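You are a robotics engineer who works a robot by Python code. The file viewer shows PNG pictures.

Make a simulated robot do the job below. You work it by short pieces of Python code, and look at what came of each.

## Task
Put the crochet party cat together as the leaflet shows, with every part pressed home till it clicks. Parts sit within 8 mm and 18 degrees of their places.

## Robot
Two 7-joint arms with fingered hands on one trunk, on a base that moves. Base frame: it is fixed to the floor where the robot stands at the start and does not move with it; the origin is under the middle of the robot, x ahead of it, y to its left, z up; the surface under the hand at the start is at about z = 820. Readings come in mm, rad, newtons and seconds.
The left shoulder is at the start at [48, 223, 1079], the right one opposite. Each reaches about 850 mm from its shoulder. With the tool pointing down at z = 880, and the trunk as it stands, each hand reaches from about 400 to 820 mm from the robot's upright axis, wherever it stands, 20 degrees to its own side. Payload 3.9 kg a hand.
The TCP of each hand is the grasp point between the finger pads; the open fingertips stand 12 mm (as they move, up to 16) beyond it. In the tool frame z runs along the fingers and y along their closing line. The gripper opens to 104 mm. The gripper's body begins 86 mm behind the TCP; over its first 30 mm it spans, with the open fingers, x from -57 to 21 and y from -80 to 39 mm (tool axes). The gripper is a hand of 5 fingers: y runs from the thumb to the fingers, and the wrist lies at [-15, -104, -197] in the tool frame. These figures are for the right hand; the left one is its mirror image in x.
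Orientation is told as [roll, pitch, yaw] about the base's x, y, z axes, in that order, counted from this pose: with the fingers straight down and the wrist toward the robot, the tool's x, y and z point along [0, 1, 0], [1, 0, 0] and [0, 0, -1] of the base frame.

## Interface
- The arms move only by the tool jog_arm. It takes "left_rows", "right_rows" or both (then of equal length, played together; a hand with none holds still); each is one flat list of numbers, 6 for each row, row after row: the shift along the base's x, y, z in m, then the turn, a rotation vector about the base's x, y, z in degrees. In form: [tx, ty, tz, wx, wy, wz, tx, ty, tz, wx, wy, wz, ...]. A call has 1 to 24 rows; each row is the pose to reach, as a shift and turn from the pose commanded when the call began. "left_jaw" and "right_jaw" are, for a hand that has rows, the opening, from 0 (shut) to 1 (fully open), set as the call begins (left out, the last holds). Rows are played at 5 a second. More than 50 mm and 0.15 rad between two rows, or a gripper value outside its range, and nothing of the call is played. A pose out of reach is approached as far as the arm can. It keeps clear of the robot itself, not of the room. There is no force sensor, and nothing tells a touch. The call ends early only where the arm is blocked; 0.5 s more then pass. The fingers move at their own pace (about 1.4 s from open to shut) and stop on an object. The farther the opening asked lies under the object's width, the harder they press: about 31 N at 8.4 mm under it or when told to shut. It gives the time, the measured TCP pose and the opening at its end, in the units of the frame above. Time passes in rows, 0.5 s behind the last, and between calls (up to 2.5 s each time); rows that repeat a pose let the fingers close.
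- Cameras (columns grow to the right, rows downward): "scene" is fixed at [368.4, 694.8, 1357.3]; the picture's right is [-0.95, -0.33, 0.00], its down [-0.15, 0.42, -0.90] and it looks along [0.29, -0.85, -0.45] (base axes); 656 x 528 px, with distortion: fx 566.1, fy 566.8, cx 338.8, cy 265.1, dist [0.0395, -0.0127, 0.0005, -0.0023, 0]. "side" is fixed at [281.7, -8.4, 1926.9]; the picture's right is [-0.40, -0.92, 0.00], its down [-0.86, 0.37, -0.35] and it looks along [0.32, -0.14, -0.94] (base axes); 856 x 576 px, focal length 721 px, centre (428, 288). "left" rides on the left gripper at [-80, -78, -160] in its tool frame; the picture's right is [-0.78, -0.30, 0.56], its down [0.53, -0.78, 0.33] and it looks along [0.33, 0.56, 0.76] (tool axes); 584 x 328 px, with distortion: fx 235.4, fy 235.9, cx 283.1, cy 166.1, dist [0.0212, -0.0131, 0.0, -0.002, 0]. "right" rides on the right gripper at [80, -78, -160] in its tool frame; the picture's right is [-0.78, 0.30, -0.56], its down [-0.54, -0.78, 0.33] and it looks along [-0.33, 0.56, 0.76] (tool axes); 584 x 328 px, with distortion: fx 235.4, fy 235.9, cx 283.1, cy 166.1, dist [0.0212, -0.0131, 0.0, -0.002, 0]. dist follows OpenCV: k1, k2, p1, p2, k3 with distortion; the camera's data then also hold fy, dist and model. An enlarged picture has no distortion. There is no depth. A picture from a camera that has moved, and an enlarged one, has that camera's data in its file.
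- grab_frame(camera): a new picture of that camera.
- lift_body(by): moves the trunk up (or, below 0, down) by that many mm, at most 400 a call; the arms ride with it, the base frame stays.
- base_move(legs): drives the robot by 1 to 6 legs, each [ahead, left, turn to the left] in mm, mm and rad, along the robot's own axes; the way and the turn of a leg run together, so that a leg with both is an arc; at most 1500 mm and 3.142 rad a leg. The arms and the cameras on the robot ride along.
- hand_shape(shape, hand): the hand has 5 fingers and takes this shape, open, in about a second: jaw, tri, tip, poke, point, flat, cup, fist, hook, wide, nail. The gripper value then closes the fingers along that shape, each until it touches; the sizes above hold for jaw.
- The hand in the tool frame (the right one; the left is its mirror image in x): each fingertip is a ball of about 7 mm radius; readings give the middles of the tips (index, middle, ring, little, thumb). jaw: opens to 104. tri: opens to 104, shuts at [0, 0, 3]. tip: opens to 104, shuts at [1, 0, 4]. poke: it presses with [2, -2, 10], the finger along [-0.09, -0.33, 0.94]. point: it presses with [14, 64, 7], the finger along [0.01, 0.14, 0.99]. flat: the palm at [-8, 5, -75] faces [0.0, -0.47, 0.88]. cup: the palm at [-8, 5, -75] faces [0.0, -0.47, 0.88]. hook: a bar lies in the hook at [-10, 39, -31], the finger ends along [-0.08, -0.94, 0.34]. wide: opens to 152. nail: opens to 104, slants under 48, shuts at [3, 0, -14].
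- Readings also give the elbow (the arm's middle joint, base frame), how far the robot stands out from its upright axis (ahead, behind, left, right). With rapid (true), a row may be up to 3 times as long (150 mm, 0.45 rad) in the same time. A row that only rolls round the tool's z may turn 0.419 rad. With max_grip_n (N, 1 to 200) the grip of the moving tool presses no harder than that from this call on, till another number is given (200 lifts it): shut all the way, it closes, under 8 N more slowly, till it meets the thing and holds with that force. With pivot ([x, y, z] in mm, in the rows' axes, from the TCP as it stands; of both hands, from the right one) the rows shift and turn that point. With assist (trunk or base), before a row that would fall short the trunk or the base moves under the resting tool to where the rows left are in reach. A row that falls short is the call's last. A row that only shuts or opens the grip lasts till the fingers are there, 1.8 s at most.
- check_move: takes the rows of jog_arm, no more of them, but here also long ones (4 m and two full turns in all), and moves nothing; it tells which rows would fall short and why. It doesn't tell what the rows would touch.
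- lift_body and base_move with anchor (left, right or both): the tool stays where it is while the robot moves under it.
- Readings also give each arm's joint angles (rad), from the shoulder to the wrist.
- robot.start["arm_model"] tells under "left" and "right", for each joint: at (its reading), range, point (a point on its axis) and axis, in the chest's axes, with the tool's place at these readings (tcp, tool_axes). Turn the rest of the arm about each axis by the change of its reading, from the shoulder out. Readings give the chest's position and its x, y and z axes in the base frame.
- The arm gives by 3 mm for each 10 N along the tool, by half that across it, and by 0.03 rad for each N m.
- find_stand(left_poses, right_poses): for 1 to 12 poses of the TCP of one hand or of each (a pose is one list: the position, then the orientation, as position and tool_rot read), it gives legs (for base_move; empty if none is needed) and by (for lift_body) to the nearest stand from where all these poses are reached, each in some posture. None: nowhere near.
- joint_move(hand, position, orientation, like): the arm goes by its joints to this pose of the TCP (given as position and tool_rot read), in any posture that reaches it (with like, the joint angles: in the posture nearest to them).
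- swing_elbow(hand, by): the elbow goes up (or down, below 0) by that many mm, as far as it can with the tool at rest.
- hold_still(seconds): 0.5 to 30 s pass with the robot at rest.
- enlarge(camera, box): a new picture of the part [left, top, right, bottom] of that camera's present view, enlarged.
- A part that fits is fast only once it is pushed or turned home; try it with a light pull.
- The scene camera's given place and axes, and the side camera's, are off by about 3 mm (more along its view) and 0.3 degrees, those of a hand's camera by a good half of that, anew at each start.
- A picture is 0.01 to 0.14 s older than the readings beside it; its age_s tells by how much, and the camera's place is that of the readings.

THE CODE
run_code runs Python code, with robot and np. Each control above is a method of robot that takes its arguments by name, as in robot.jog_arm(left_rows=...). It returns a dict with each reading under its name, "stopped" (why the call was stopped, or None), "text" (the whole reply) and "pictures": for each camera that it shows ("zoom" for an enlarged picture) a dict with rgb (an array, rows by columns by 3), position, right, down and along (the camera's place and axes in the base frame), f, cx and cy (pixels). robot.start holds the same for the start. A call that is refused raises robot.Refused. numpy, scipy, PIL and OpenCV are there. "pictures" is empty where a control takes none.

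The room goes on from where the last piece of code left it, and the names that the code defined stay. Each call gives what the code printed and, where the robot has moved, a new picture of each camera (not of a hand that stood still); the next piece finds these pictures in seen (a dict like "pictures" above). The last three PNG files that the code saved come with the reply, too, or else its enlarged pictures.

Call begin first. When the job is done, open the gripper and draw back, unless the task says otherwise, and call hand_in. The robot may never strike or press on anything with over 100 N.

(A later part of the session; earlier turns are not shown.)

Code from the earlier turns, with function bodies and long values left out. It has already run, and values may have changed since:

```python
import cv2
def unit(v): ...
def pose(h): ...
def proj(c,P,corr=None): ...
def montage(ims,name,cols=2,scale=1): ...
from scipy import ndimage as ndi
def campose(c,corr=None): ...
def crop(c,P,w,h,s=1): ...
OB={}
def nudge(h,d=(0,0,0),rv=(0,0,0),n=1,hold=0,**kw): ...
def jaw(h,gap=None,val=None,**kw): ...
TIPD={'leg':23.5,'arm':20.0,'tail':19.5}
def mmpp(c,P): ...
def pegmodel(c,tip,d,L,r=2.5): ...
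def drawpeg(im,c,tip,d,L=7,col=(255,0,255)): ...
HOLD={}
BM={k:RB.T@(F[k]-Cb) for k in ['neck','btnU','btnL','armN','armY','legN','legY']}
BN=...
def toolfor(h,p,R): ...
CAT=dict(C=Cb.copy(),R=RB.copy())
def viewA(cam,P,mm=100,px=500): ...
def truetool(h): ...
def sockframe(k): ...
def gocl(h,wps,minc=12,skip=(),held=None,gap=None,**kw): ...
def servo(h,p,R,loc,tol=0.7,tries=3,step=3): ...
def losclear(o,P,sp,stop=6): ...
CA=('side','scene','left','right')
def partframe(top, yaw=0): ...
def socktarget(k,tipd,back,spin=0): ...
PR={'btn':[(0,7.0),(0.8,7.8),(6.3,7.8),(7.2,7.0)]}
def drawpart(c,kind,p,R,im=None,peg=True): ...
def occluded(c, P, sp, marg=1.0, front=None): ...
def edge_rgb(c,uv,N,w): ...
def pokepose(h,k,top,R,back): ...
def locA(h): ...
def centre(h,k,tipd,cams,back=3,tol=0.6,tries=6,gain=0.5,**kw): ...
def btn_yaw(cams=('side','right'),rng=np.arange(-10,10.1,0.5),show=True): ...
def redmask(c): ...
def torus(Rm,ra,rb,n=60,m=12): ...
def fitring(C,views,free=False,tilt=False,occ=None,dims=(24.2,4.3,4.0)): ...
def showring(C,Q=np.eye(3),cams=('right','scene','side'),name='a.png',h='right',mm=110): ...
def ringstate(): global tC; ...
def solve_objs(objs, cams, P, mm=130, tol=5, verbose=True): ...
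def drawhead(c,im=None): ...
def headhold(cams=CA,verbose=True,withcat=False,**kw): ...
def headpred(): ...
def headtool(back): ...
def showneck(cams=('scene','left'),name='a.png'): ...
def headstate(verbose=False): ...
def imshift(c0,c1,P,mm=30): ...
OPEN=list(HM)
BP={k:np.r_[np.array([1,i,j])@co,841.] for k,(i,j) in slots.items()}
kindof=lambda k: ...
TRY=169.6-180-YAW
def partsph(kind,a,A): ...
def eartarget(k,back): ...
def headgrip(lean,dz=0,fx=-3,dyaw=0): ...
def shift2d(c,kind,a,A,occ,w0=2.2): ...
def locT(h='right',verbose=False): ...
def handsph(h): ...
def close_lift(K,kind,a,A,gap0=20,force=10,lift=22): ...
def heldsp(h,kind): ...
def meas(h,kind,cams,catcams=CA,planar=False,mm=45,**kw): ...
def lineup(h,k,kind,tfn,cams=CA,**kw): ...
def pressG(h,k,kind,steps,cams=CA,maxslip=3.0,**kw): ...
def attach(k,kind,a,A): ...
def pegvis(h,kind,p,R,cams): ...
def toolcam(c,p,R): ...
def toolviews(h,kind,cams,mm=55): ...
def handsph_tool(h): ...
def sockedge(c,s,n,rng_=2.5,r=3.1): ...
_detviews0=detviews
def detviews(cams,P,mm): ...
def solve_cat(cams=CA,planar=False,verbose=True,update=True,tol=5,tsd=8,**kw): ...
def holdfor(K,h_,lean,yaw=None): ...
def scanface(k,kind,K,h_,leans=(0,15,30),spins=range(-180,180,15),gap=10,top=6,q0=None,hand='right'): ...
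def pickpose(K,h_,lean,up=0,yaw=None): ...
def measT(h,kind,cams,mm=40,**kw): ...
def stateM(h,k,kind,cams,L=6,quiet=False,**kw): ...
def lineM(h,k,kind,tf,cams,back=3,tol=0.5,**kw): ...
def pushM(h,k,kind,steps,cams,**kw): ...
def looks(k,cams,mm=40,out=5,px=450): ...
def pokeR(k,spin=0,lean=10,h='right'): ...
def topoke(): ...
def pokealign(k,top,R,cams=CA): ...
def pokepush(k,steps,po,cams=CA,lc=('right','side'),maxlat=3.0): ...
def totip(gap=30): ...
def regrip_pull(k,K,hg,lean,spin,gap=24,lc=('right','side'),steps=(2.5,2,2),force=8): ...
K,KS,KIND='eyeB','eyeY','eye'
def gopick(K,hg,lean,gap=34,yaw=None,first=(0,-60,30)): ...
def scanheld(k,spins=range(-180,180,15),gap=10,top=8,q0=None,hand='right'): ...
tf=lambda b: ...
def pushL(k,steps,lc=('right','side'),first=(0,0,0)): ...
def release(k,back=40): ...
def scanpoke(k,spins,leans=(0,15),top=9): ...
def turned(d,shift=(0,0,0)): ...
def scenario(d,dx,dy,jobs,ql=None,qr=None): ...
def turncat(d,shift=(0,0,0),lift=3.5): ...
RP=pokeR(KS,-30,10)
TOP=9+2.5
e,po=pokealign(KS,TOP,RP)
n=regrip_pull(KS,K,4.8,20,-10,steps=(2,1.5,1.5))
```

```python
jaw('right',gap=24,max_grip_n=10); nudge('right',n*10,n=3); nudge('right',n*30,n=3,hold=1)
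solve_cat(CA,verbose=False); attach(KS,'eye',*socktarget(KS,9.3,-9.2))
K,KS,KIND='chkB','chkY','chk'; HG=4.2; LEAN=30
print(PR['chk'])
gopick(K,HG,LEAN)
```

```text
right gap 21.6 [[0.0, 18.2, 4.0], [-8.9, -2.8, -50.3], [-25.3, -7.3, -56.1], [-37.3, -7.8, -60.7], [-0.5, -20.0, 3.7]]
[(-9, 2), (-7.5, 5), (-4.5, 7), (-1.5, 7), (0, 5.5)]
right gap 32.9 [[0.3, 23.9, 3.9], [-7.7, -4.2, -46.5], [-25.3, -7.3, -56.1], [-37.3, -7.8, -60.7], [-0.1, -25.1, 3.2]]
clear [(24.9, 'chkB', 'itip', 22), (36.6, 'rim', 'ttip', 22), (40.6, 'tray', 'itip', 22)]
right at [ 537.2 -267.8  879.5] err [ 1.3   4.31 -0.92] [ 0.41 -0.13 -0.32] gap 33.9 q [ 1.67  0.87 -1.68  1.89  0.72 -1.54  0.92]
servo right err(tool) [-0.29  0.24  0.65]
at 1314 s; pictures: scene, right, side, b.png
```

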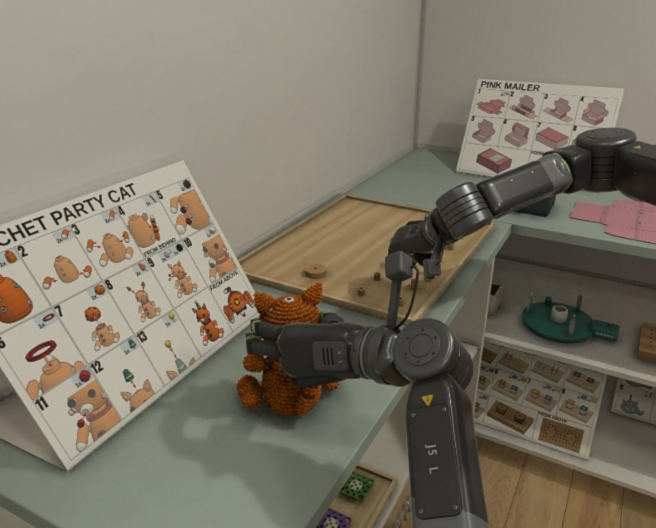

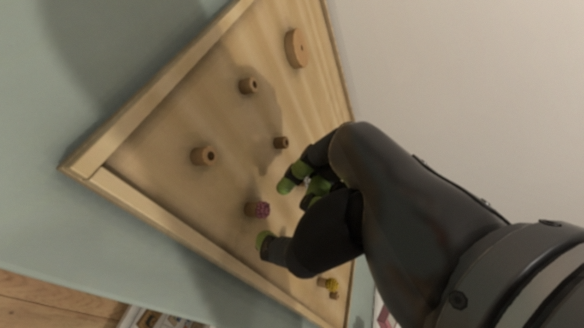

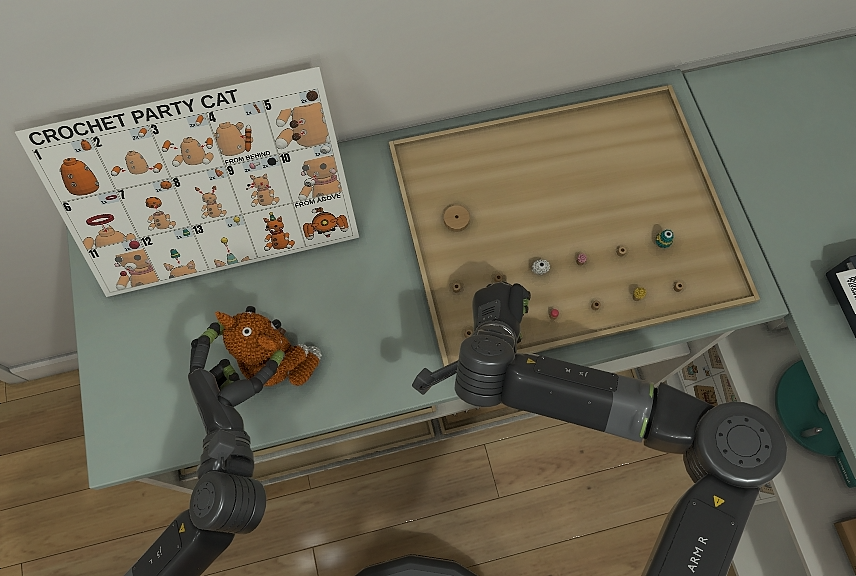

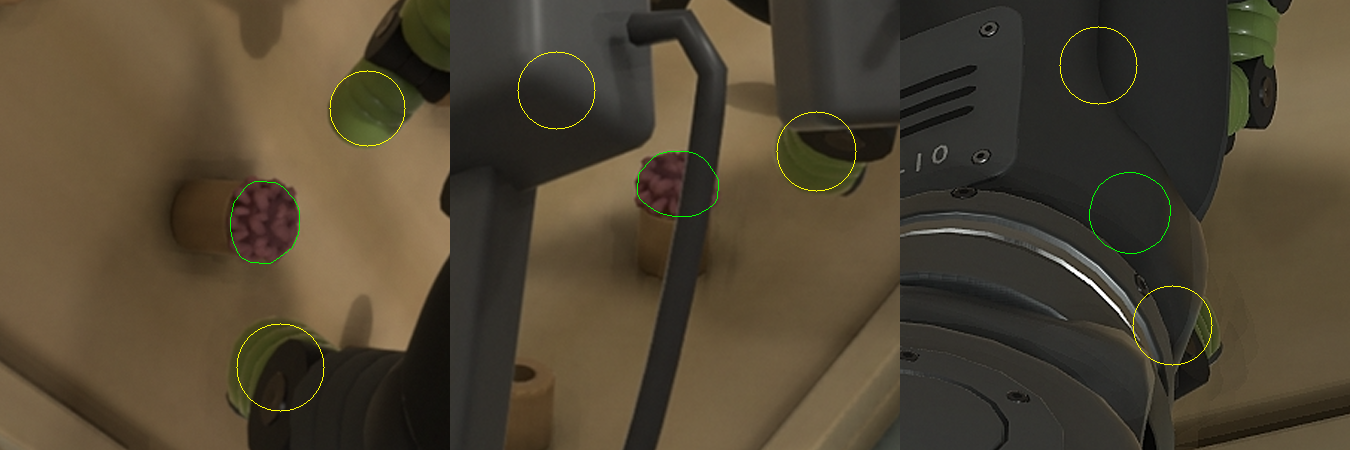

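```python
HG=3.6
servo('right',*pickpose(K,HG,LEAN,0),locT)
close_lift(K,KIND,*partframe(BP[K],TRY),gap0=22,force=10)
measT('right',KIND,('right','scene','left'),L=6,w0=2.0,ws=0.7)
scanheld(KS,range(-105,1,15))
```

```text
servo right err(tool) [ 0.44 -0.01  0.12]
right gap 21.0 [[-0.2, 15.4, 3.5], [-7.8, -4.4, -48.8], [-25.0, -6.4, -57.4], [-36.6, -8.3, -62.1], [0.3, -16.8, 2.2]]
right gap 11.5 [[1.1, 12.1, 3.8], [-9.4, -4.2, -49.8], [-24.8, -7.0, -57.5], [-35.9, -8.5, -64.0], [-0.1, -13.8, 2.4]]
right gap 7.9 [[1.0, 10.9, 3.7], [-7.9, -3.5, -56.2], [-25.5, -6.6, -64.0], [-36.7, -6.3, -69.3], [0.4, -11.9, 1.9]]
[ 2.24 -0.04  7.2 ] [0.5  0.   0.86]
10.5
tip(tool) [ 7.19 -0.71 14.23] moved [ 0.26 -0.69 -1.  ] origin [ 3.59 -1.23  5.67] dir [0.39 0.06 0.92]
chkY -90 0.38 (5.0, 'body', 'i') other(open) 11.9 (111.2, 'rim') [ 1.4  0.2 -1.1  0.6  2.2 -1.6  1.6] [-0.19  0.95  0.26] {'side': 4.8, 'right': 1.5}
chkY -75 0.55 (12.3, 'body', 'i') other(open) 8.3 (115.8, 'rim') [ 1.3  0.3 -1.   0.8  2.  -1.5  1.6] [-0.2   0.97  0.16] {'side': 4.4, 'right': 1.5}
chkY -60 0.75 (11.9, 'body', 'itip') other(open) 4.9 (119.4, 'rim') [ 1.3  0.4 -1.   1.1  2.  -1.3  1.5] [-0.19  0.98  0.06] {'side': 4.7, 'right': 1.5}
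chkY -45 0.84 (11.4, 'body', 'itip') other(open) 1.9 (122.1, 'rim') [ 1.2  0.4 -1.   1.3  1.9 -1.1  1.4] [-0.16  0.99 -0.04] {'side': 4.9, 'right': 1.5}
chkY -30 0.91 (11.3, 'body', 'itip') other(open) 0.1 (122.5, 'rim') [ 1.2  0.5 -1.   1.4  1.7 -0.8  1.4] [-0.1   0.99 -0.12] {'side': 4.9, 'right': 1.5}
chkY -15 0.96 (10.6, 'body', 'itip') other(open) -0.1 (118.2, 'rim') [ 1.2  0.6 -1.1  1.5  1.6 -0.6  1.3] [-0.02  0.98 -0.19] {'side': 4.9, 'right': 1.5}
chkY 0 0.9 (9.8, 'body', 'itip') other(open) 1.4 (106.0, 'rim') [ 1.1  0.6 -1.1  1.6  1.4 -0.4  1.3] [ 0.07  0.97 -0.23] {'side': 4.9, 'right': 1.5}
at 1320 s; pictures: scene, right, side, b.png, fit.png
```

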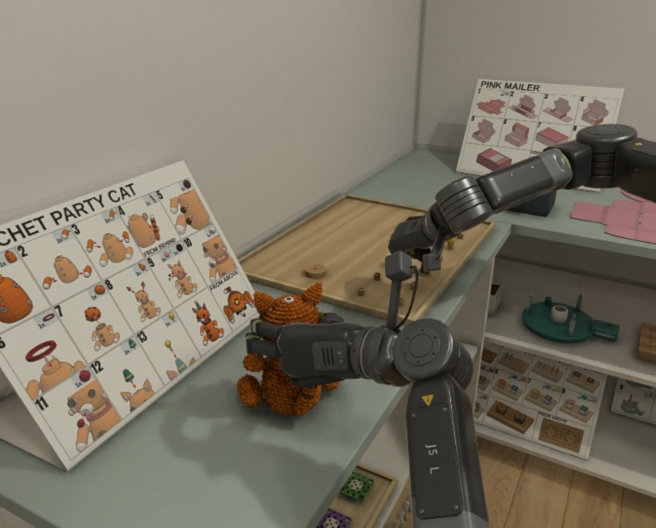

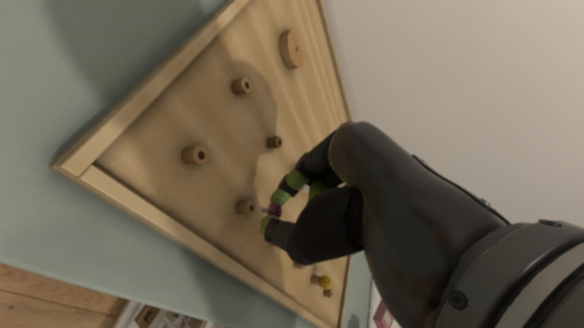

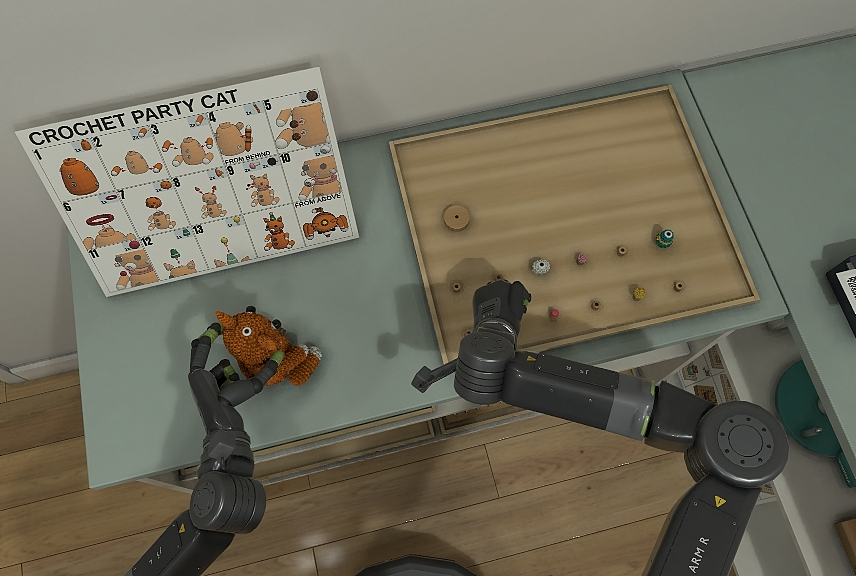

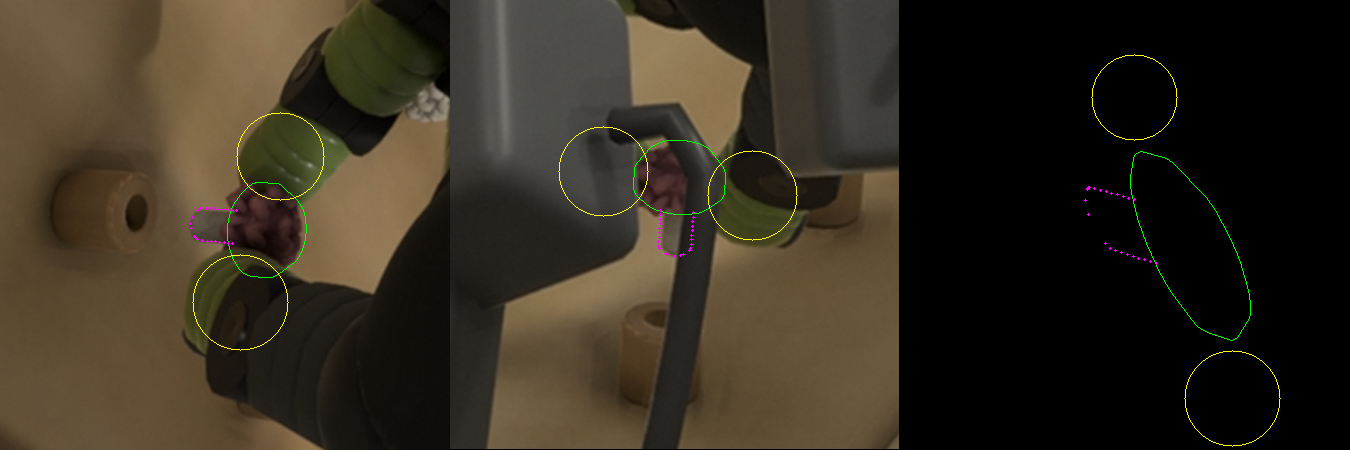

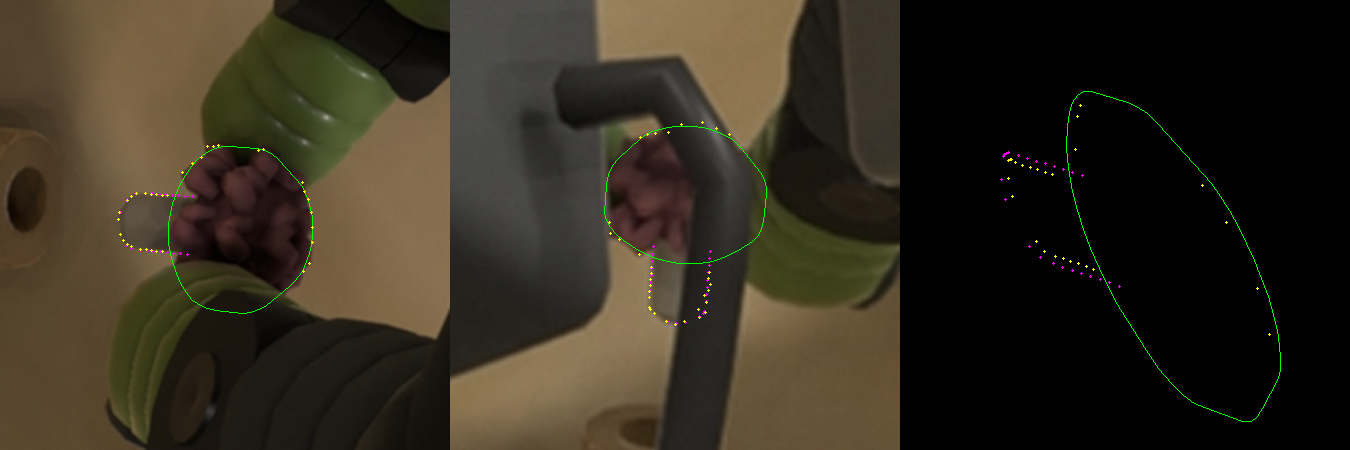

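```python
SPIN=-68
tf=lambda b:socktarget(KS,9.3,b,SPIN)
p0,Ra=pose('right'); pt,Rt=toolfor('right',*tf(70))
gocl('right',[(p0+[0,0,80],Ra),(pt,Rt)],held=heldsp('right',KIND))
solve_cat(CA)
gocl('right',[toolfor('right',*tf(22))],held=heldsp('right',KIND))
stateM('right',KS,KIND,('right','side','scene','left'),w0=2.0,ws=0.7); solve_cat(CA)
```

```text
clear [(33.5, 'chkB', 'held', 0), (46.9, 'tray', 'held', 0), (49.8, 'table', 'palm', 22)]
right at [605.  -18.  928.8] err [-1.3   3.82  0.27] [0.13 0.25 0.28] gap 10.5 q [ 1.27  0.48 -1.02  1.01  2.11 -1.4   1.45]
obj 0 [637.11 105.31 821.44] yaw -52.4 tilt [-0.17 -0.03] moved [ 1.08  0.13 -0.18] {'side': ['hat'], 'scene': ['hat'], 'left': ['hat'], 'right': ['muz', 'chkY']}
rms 0.03
clear [(20.1, 'body', 'itip', 2), (29.9, 'other', 'held', 2), (52.2, 'table', 'palm', 0)]
right at [613.8  33.4 938.5] err [-1.3  -0.62 -2.22] [-0.12  0.07 -0.27] gap 10.5 q [ 1.29  0.4  -1.03  1.03  2.07 -1.33  1.53]
chkY out/side/up [18.75 -1.3   1.09] ang [8.4  4.48] | in hand: origin [ 2.58 -0.6   6.88] dir [0.51 0.01 0.86] gap 10.5 | head [636.23 105.05 952.05]
obj 0 [635.99 105.4  821.45] yaw -50.6 tilt [ 0.09 -0.15] moved [-0.24  0.35  0.  ] {'side': ['hat'], 'scene': ['hat'], 'left': ['hat'], 'right': ['muz', 'chkY']}
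rms 0.03
at 1327 s; pictures: scene, right, side, fit.png
```

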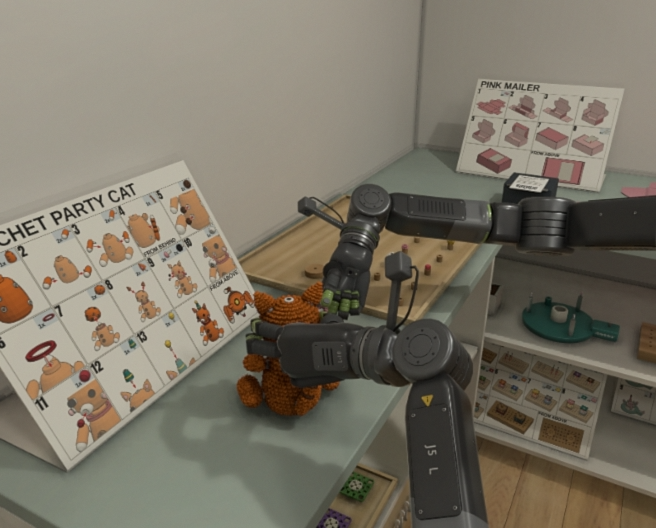

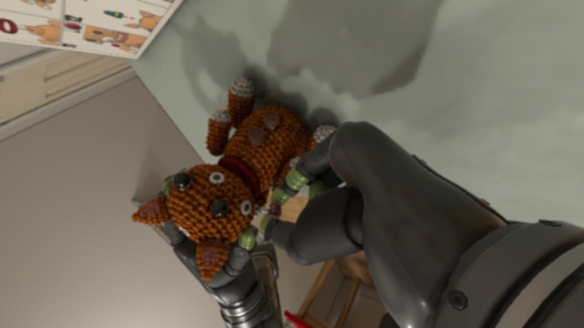

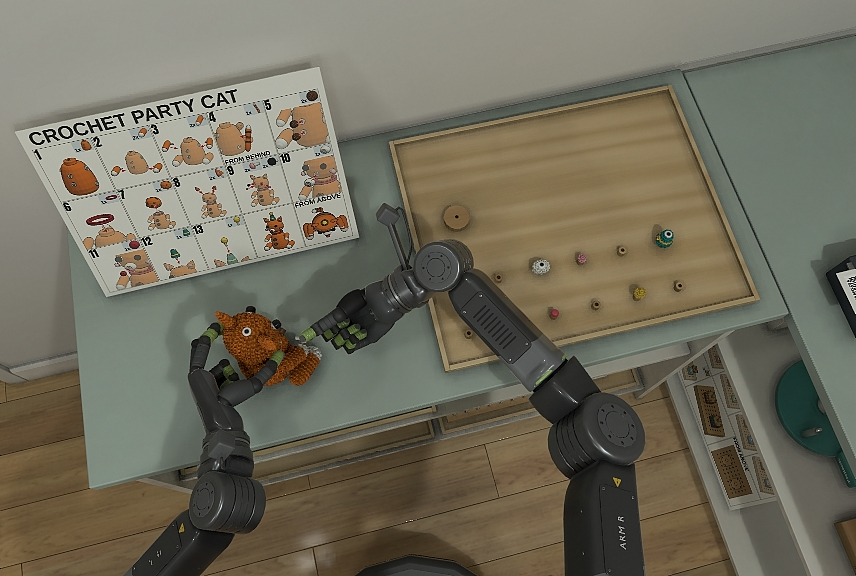

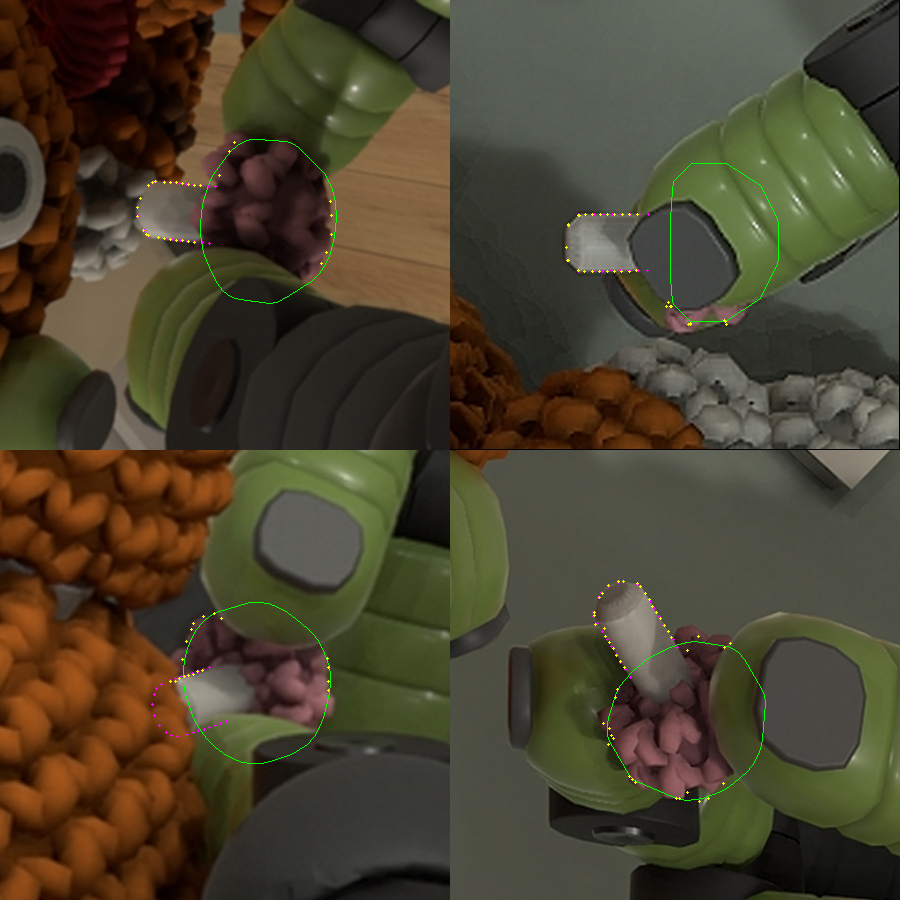

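```python
CM=('right','side','left')
e=lineM('right',KS,KIND,tf,CM,wd=8,ws=0.7)
solve_cat(CA)
def showring(k,cams,mm=40,px=450,name='v.png',held=True):
    s,Q=sockframe(k); ims=[]; t_=np.linspace(0,2*np.pi,36,endpoint=False); D=np.outer(np.cos(t_),Q[:,1])+np.outer(np.sin(t_),Q[:,2])
    p,R=truetool('right'); t,Qh=HOLD['right']
    for cam in cams:
        c=viewA(cam,s+Q[:,0]*3,mm,px); im=np.ascontiguousarray(c['rgb']).copy()
        for r_ in (3.1,6.3):
            for u in proj(c,s+r_*D): cv2.circle(im,tuple(int(round(x)) for x in u),1,(0,255,255),-1)
        if held: drawpeg(im,c,p+R@(t+Qh[:,1]*9.3),R@Qh[:,1])
        ims.append(im)
    montage(ims,name,len(ims))
showring(KS,CM)
```

```text
chkY out/side/up [18.71 -1.34  1.14] ang [9.06 4.57] | in hand: origin [ 2.5  -0.6   6.99] dir [0.52 0.01 0.85] gap 10.5 | head [636.2  105.07 952.05]
chkY out/side/up [12.61 -0.74 -1.59] ang [-2.72  2.33] | in hand: origin [ 2.12 -0.17  7.64] dir [ 0.49 -0.04  0.87] gap 9.4 | head [636.26 105.51 951.91]
chkY out/side/up [ 8.08 -1.03 -0.32] ang [ 0.76 -1.97] | in hand: origin [ 2.41 -0.24  7.74] dir [ 0.49 -0.01  0.87] gap 10.0 | head [636.2  105.37 951.97]
chkY out/side/up [ 3.02  0.08 -0.73] ang [ 3.34 -2.57] | in hand: origin [ 2.8  -0.91  6.49] dir [0.54 0.02 0.84] gap 10.0 | head [636.23 105.44 951.94]
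chkY out/side/up [ 3.84 -0.01 -0.39] ang [ 2.15 -2.95] | in hand: origin [ 2.53 -0.82  6.2 ] dir [0.52 0.02 0.85] gap 10.0 | head [636.31 105.56 951.94]
obj 0 [636.47 106.02 821.34] yaw -51.5 tilt [-0.07 -0.2 ] moved [0.16 0.47 0.  ] {'side': ['hat'], 'scene': ['hat'], 'left': ['hat'], 'right': ['muz', 'chkY']}
rms 0.03
at 1331 s; pictures: scene, right, side, fit.png, v.png
```

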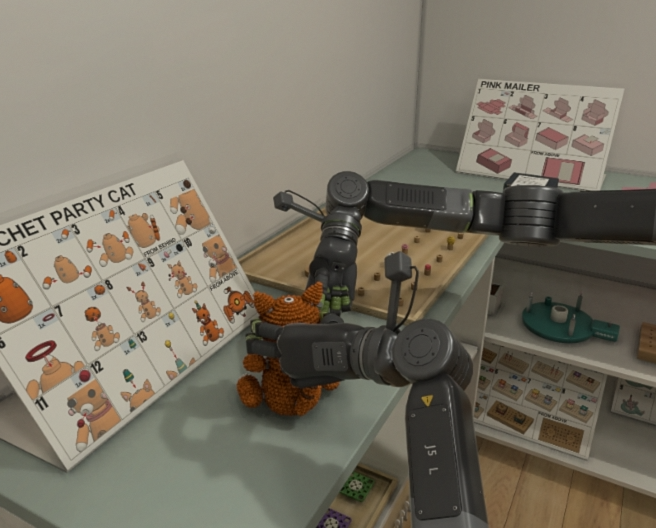

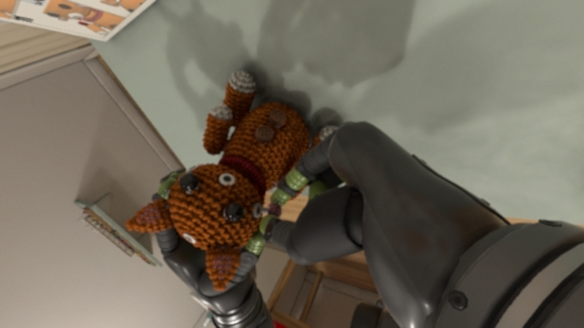

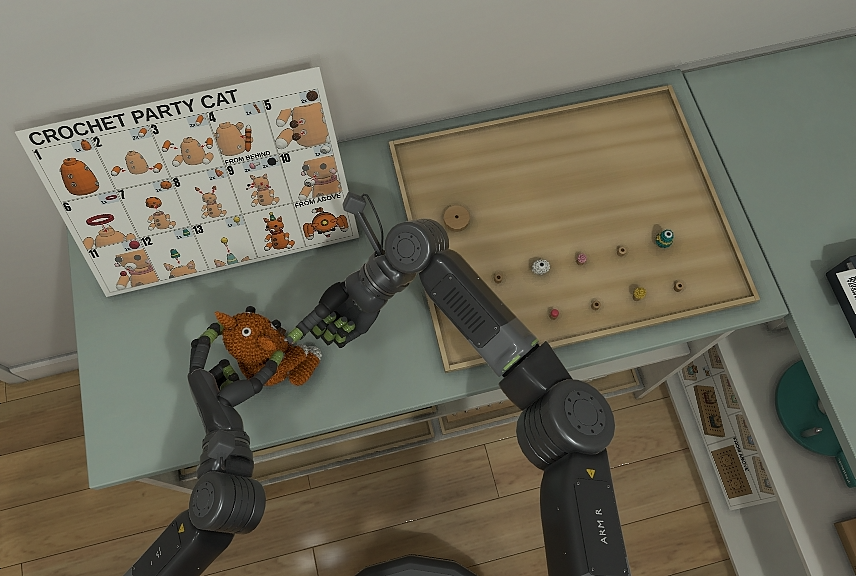

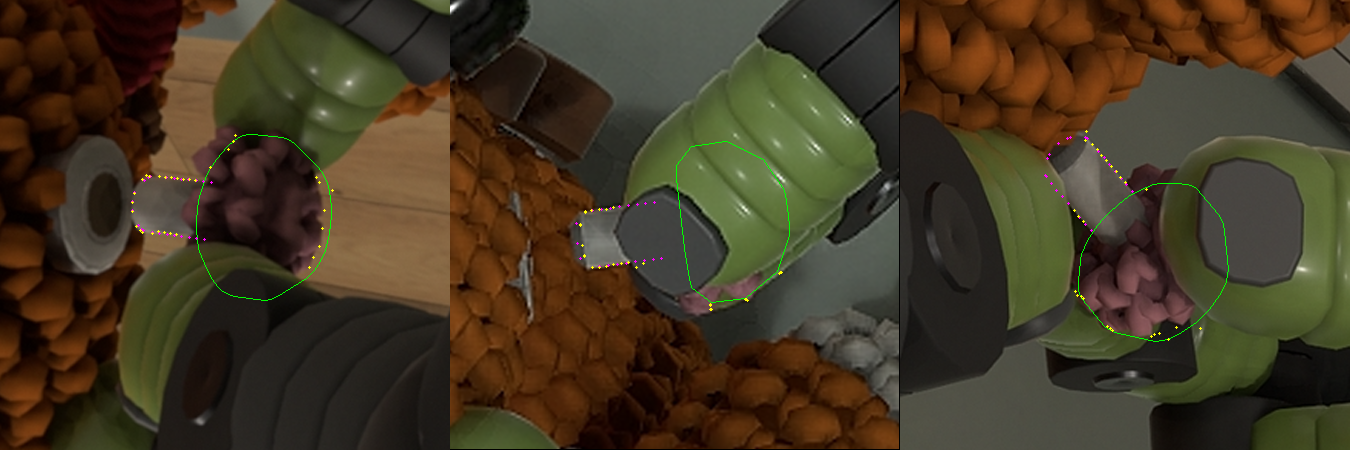

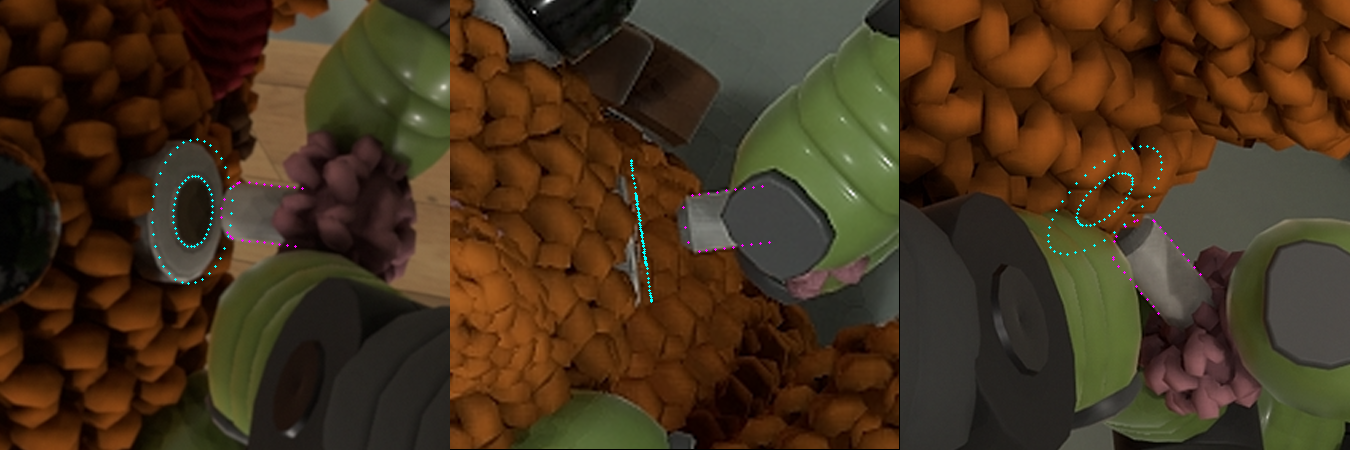

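```python
OPEN.remove(KS)
pushL(KS,[4.5,2.2,2.2],first=(0,-0.4,0.3))
```

```text
4.5 e(rigid) [-0.85  0.87  0.57] head [636.37 105.47 951.94] gap 10.0
6.7 e(rigid) [-2.27  0.72  0.16] head [636.64 106.08 951.81] gap 10.1
8.9 e(rigid) [-1.95  0.99  0.51] head [636.87 106.7  951.74] gap 10.0
at 1334 s; pictures: scene, right, side, v.png
```

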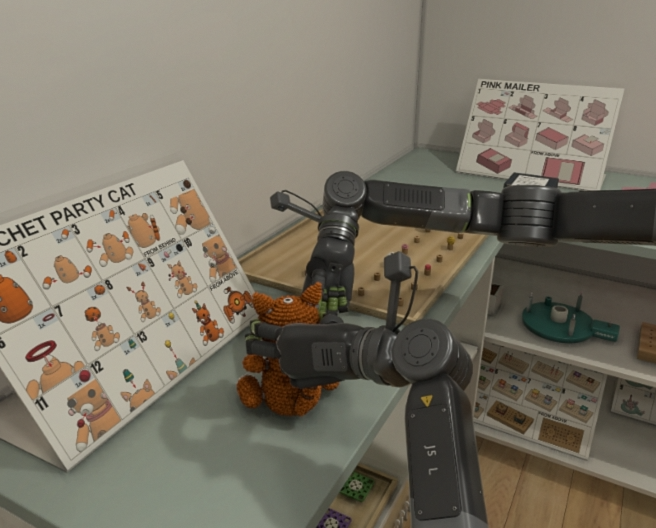

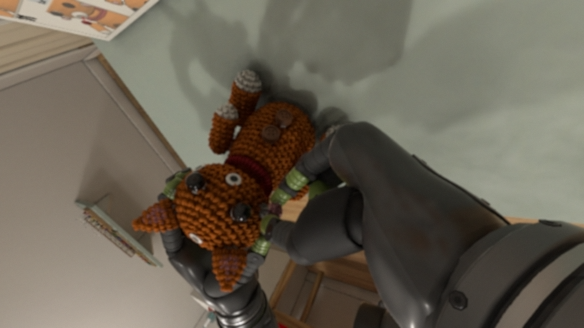

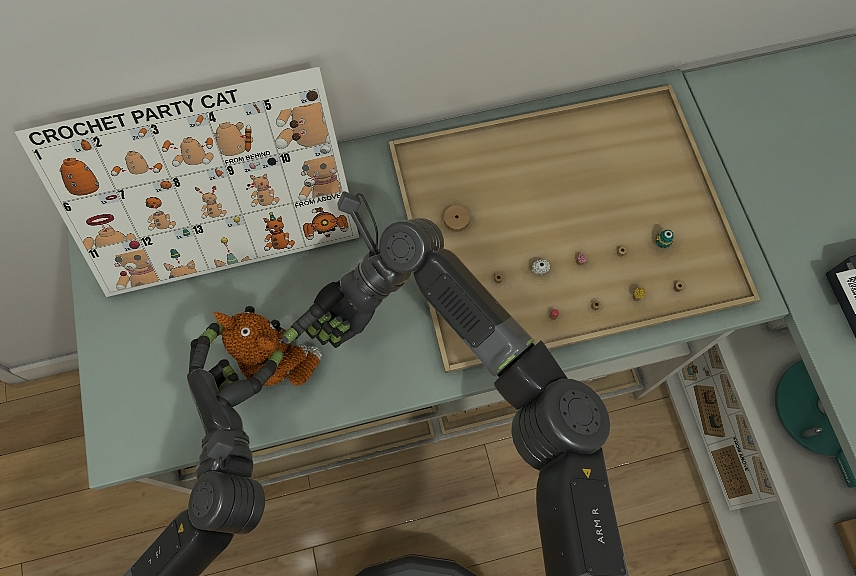

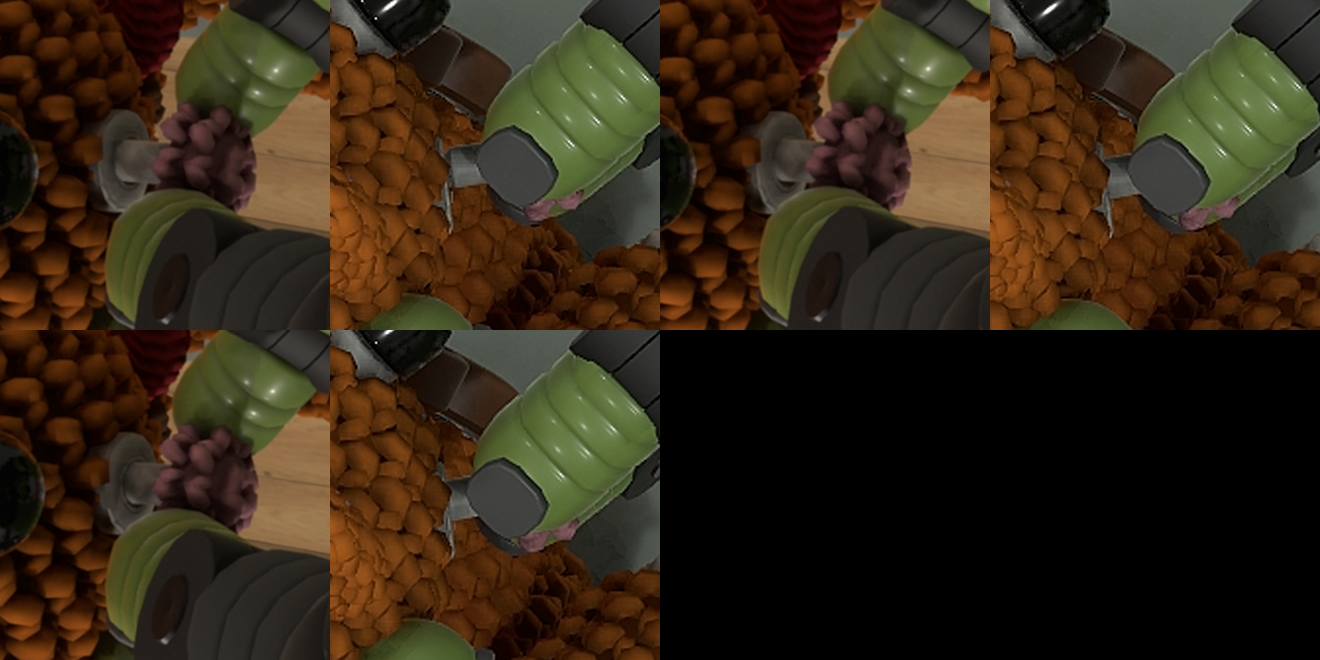

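```python
n=sockframe(KS)[1][:,0]
nudge('right',n*7.5,n=4,hold=2); OPEN.append(KS)
e,an=stateM('right',KS,KIND,CM,wd=8,ws=0.7)
solve_cat(CA); showring(KS,CM)
```

```text
chkY out/side/up [2.39 1.23 2.99] ang [ 3.88 -1.72] | in hand: origin [ 2.81 -0.78  6.34] dir [ 0.53 -0.    0.85] gap 10.0 | head [636.54 105.63 951.91]
obj 0 [636.53 105.64 821.3 ] yaw -50.1 tilt [ 0.01 -0.01] moved [-0.01  0.01 -0.01] {'side': ['hat'], 'scene': ['hat'], 'left': ['hat'], 'right': ['muz']}
rms 0.04
at 1335 s; pictures: scene, right, side, fit.png, v.png
```

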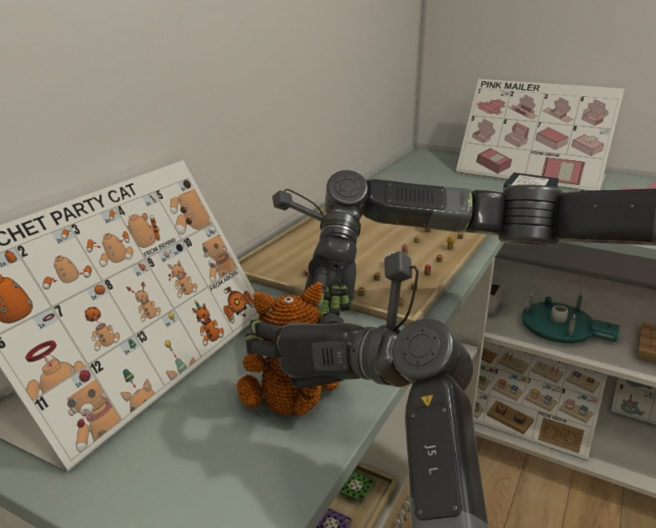

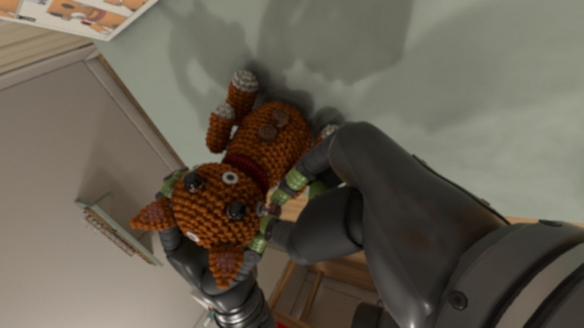

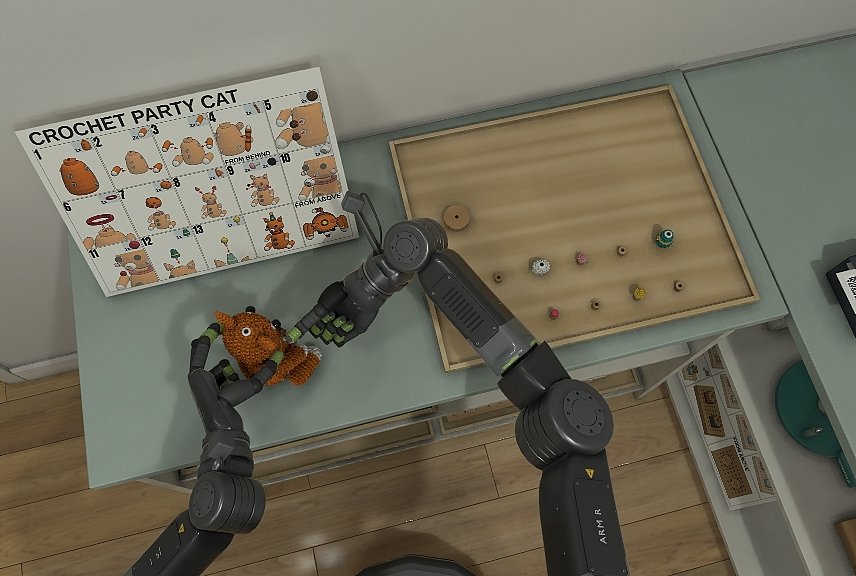

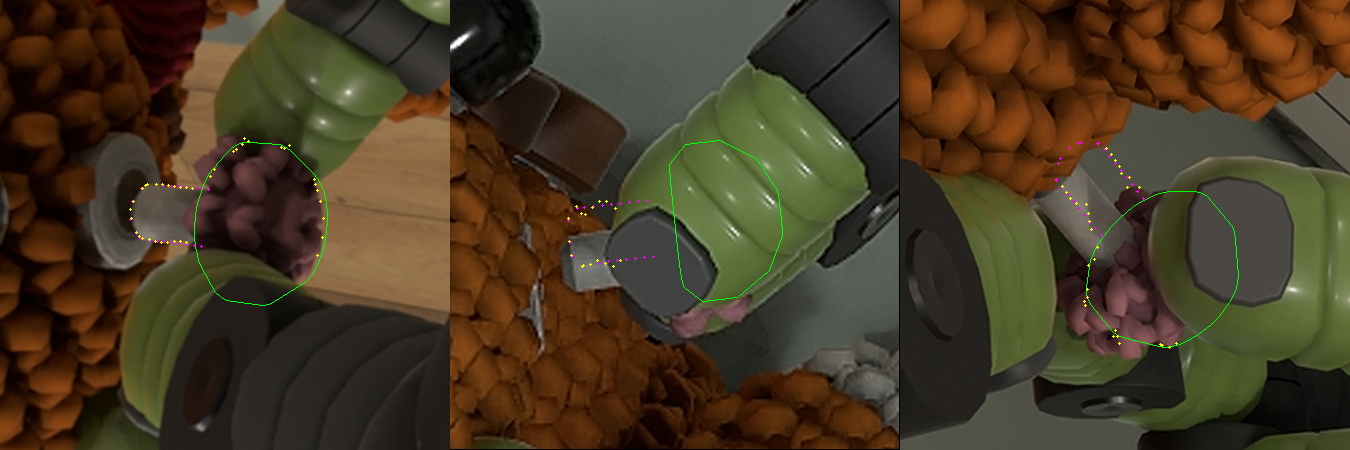

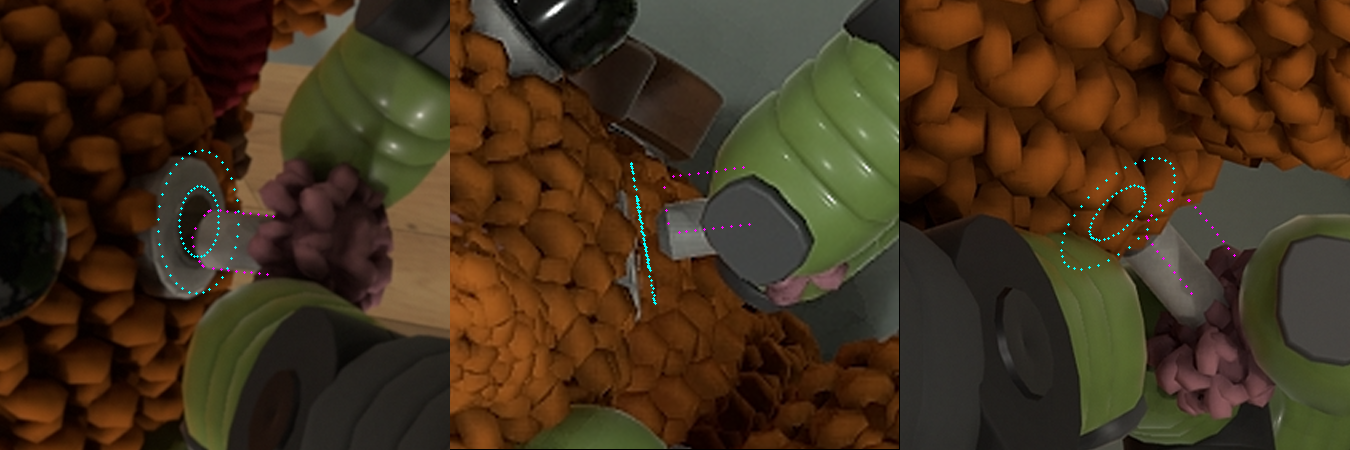

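```python
nudge('right',n*5,n=3,hold=2)
solve_cat(CA)
ims=[]
for cam in ('side','right'):
    for k in ('eyeY','eyeN'):
        a,A=socktarget(k,9.3,-9.2); c=viewA(cam,a,36,400); d=shift2d(c,'eye',a,A,np.vstack([handsph('left'),handsph('right')]))
        print(cam,k,None if d is None else d*mmpp(c,a)); ims.append(drawpart(c,'eye',a,A,peg=False))
montage(ims,'v.png',4)
```

```text
obj 0 [636.25 105.32 821.3 ] yaw -51.7 tilt [0.1  0.14] moved [-0.31 -0.28  0.  ] {'side': ['hat'], 'scene': ['hat'], 'left': ['hat'], 'right': ['muz', 'chkY']}
rms 0.04
side eyeY [-0.17  0.46]
side eyeN [-0.12  0.02]
right eyeY [ 0.15 -0.03]
right eyeN [-0.15  0.16]
at 1336 s; pictures: scene, right, side, v.png
```

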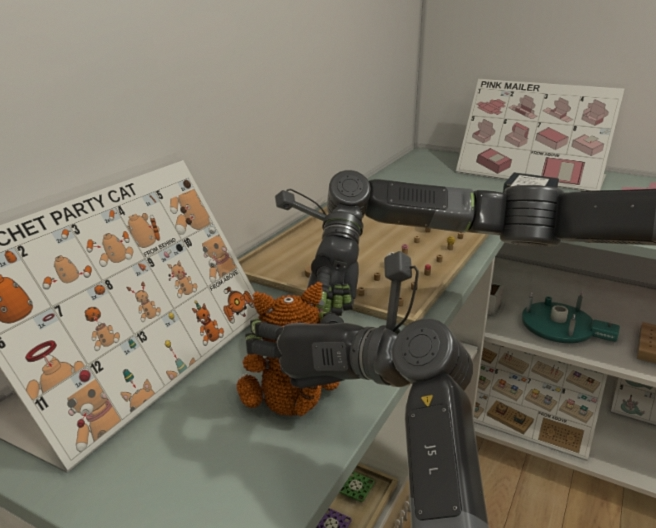

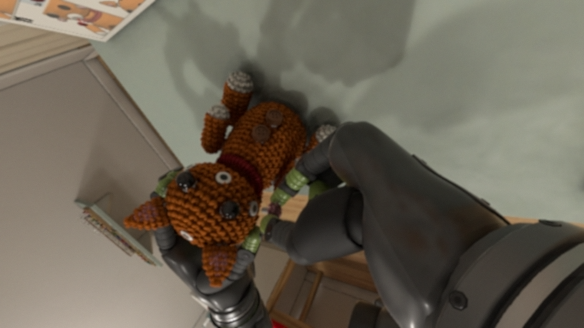

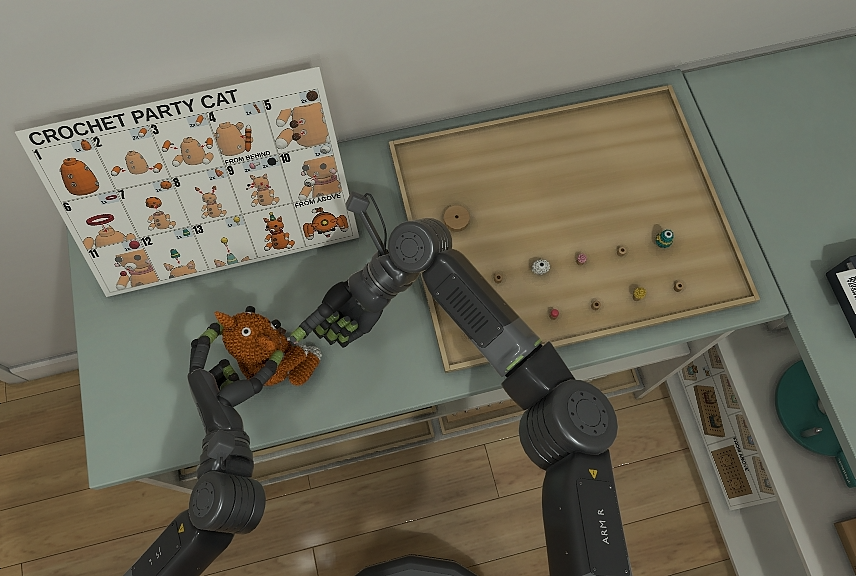

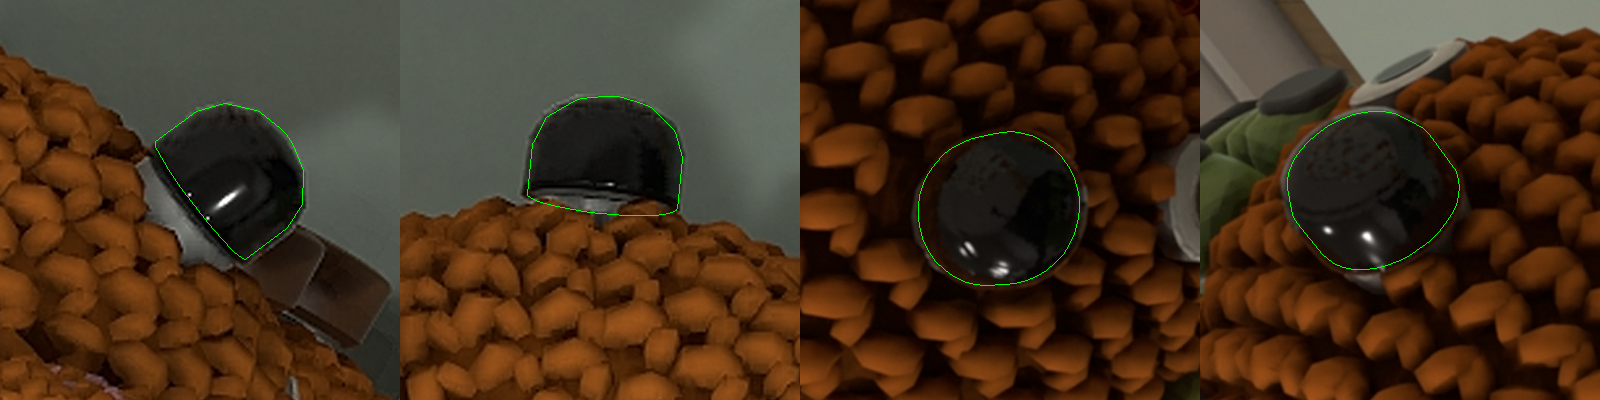

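```python
LMK={}
for k in ('eyeY','eyeN'):
    BM[k+'c']=BM[k]+BN[k]*0.1; BN[k+'c']=unit(BN[k]+np.array([0,0,0.9])); LMK[k+'c']=k; OPEN.append(k+'c')
def detviews(cams,P,mm):
    Vs=_detviews0(cams,P,mm); occ=np.vstack([handsph('left'),handsph('right')])
    for c in Vs:
        o,Rc=campose(c)
        for k in OPEN:
            s=CAT['C']+CAT['R']@BM[k]; n=CAT['R']@BN[k]
            if ((s-o)@Rc)[2]<40: continue
            u=proj(c,s); m=mmpp(c,s)
            if k in LMK:
                if c['name'] not in('side','right') or n@unit(o-s)<0.25: continue
                a,A=socktarget(LMK[k],9.3,-9.2); H_,W_=c['rgb'].shape[:2]
                if not(12/m<u[0]<W_-12/m and 12/m<u[1]<H_-12/m) or losclear(o,a-A[:,1]*4,occ,stop=0)<5: continue
                cc=crop(c,a,int(36/m),int(36/m),400/int(36/m)); d=shift2d(cc,'eye',a,A,occ,w0=2.5)
                if d is not None: c['det'].append((u+d*mmpp(cc,a)/m,3.1/m))
                continue
            if any(np.linalg.norm(d[0]-u)*m<4 and 2.3<d[1]*m<4.6 for d in c['det']): continue
            r_=sockedge(c,s,n)
            if r_ is not None: c['det'].append(r_)
    return Vs
for i in range(2): solve_cat(CA)
def pegscore(kind,a,A,views,occ,L=5):
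    S=0; N_=0
    for c in views:
        P,N=pegmodel(c,a+A[:,1]*TIPD[kind],A[:,1],L); ok=~occluded(c,P,occ,0.5,front=0)
        if ok.sum()<3: continue
        uv=proj(c,P[ok]); m=mmpp(c,a); f=c.get('_b')
        if f is None: f=c['_b']=cv2.GaussianBlur(c['rgb'][...,2].astype(np.float32),(0,0),1.0)
        sm=lambda U:ndi.map_coordinates(f,[U[:,1],U[:,0]],order=1,mode='nearest'); I,O=sm(uv-N[ok]*0.45/m),sm(uv+N[ok]*0.45/m)
        S+=np.clip((I-O)/(I+O+10),-0.15,0.15).sum(); N_+=ok.sum()
    return S/(N_+5)
def presearch(h,kind,cams,rng_=4):
    p,R=truetool(h); t,Q=HOLD[h]; a,A=p+R@t,R@Q; vv=[viewA(c,a,40,450) for c in cams]; occ=np.vstack([handsph('left'),handsph('right'),OB['body']])
    ray=unit(a-campose(vv[0])[0]); best=max([(pegscore(kind,a+ray*d,A,vv,occ),d) for d in np.arange(-rng_,rng_+.1,0.4)])
    a=a+ray*best[1]; g=np.arange(-1.2,1.3,0.6); b2=max([(pegscore(kind,a+np.array([x,y,z]),A,vv,occ),(x,y,z)) for x in g for y in g for z in g])
    a=a+np.array(b2[1]); print('presearch',np.round(best,2),round(b2[0],3),np.round(b2[1],1)); HOLD[h]=(R.T@(a-p),Q)
presearch('right',KIND,CM)
e,an=stateM('right',KS,KIND,CM,wd=6,ws=0.5); e,an=stateM('right',KS,KIND,CM,wd=6,ws=0.5)
showring(KS,CM)
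```

```text
obj 0 [636.12 107.07 821.34] yaw -52.0 tilt [ 0.15 -0.45] moved [-0.36  1.42  0.04] {'side': ['hat', 'eyeYc', 'eyeNc'], 'scene': ['hat'], 'left': ['hat'], 'right': ['muz', 'chkY', 'eyeYc', 'eyeNc']}
rms 0.12
obj 0 [636.16 106.96 821.39] yaw -52.0 tilt [ 0.14 -0.41] moved [-0.32  0.92  0.06] {'side': ['hat', 'eyeYc', 'eyeNc'], 'scene': ['hat'], 'left': ['hat'], 'right': ['muz', 'chkY', 'eyeYc', 'eyeNc']}
rms 0.1
presearch [0.09 0.4 ] 0.103 [-0.6 -0.6  0. ]
chkY out/side/up [ 8.28 -0.16  1.43] ang [ 3.22 -2.53] | in hand: origin [ 2.44 -0.56  6.74] dir [0.55 0.01 0.84] gap 10.0 | head [636.53 106.09 951.93]
chkY out/side/up [ 8.13 -0.21  1.38] ang [ 1.95 -0.74] | in hand: origin [ 2.48 -0.26  6.97] dir [ 0.53 -0.02  0.85] gap 10.0 | head [636.4 106.  952. ]
at 1336 s; pictures: fit.png, v.png
```

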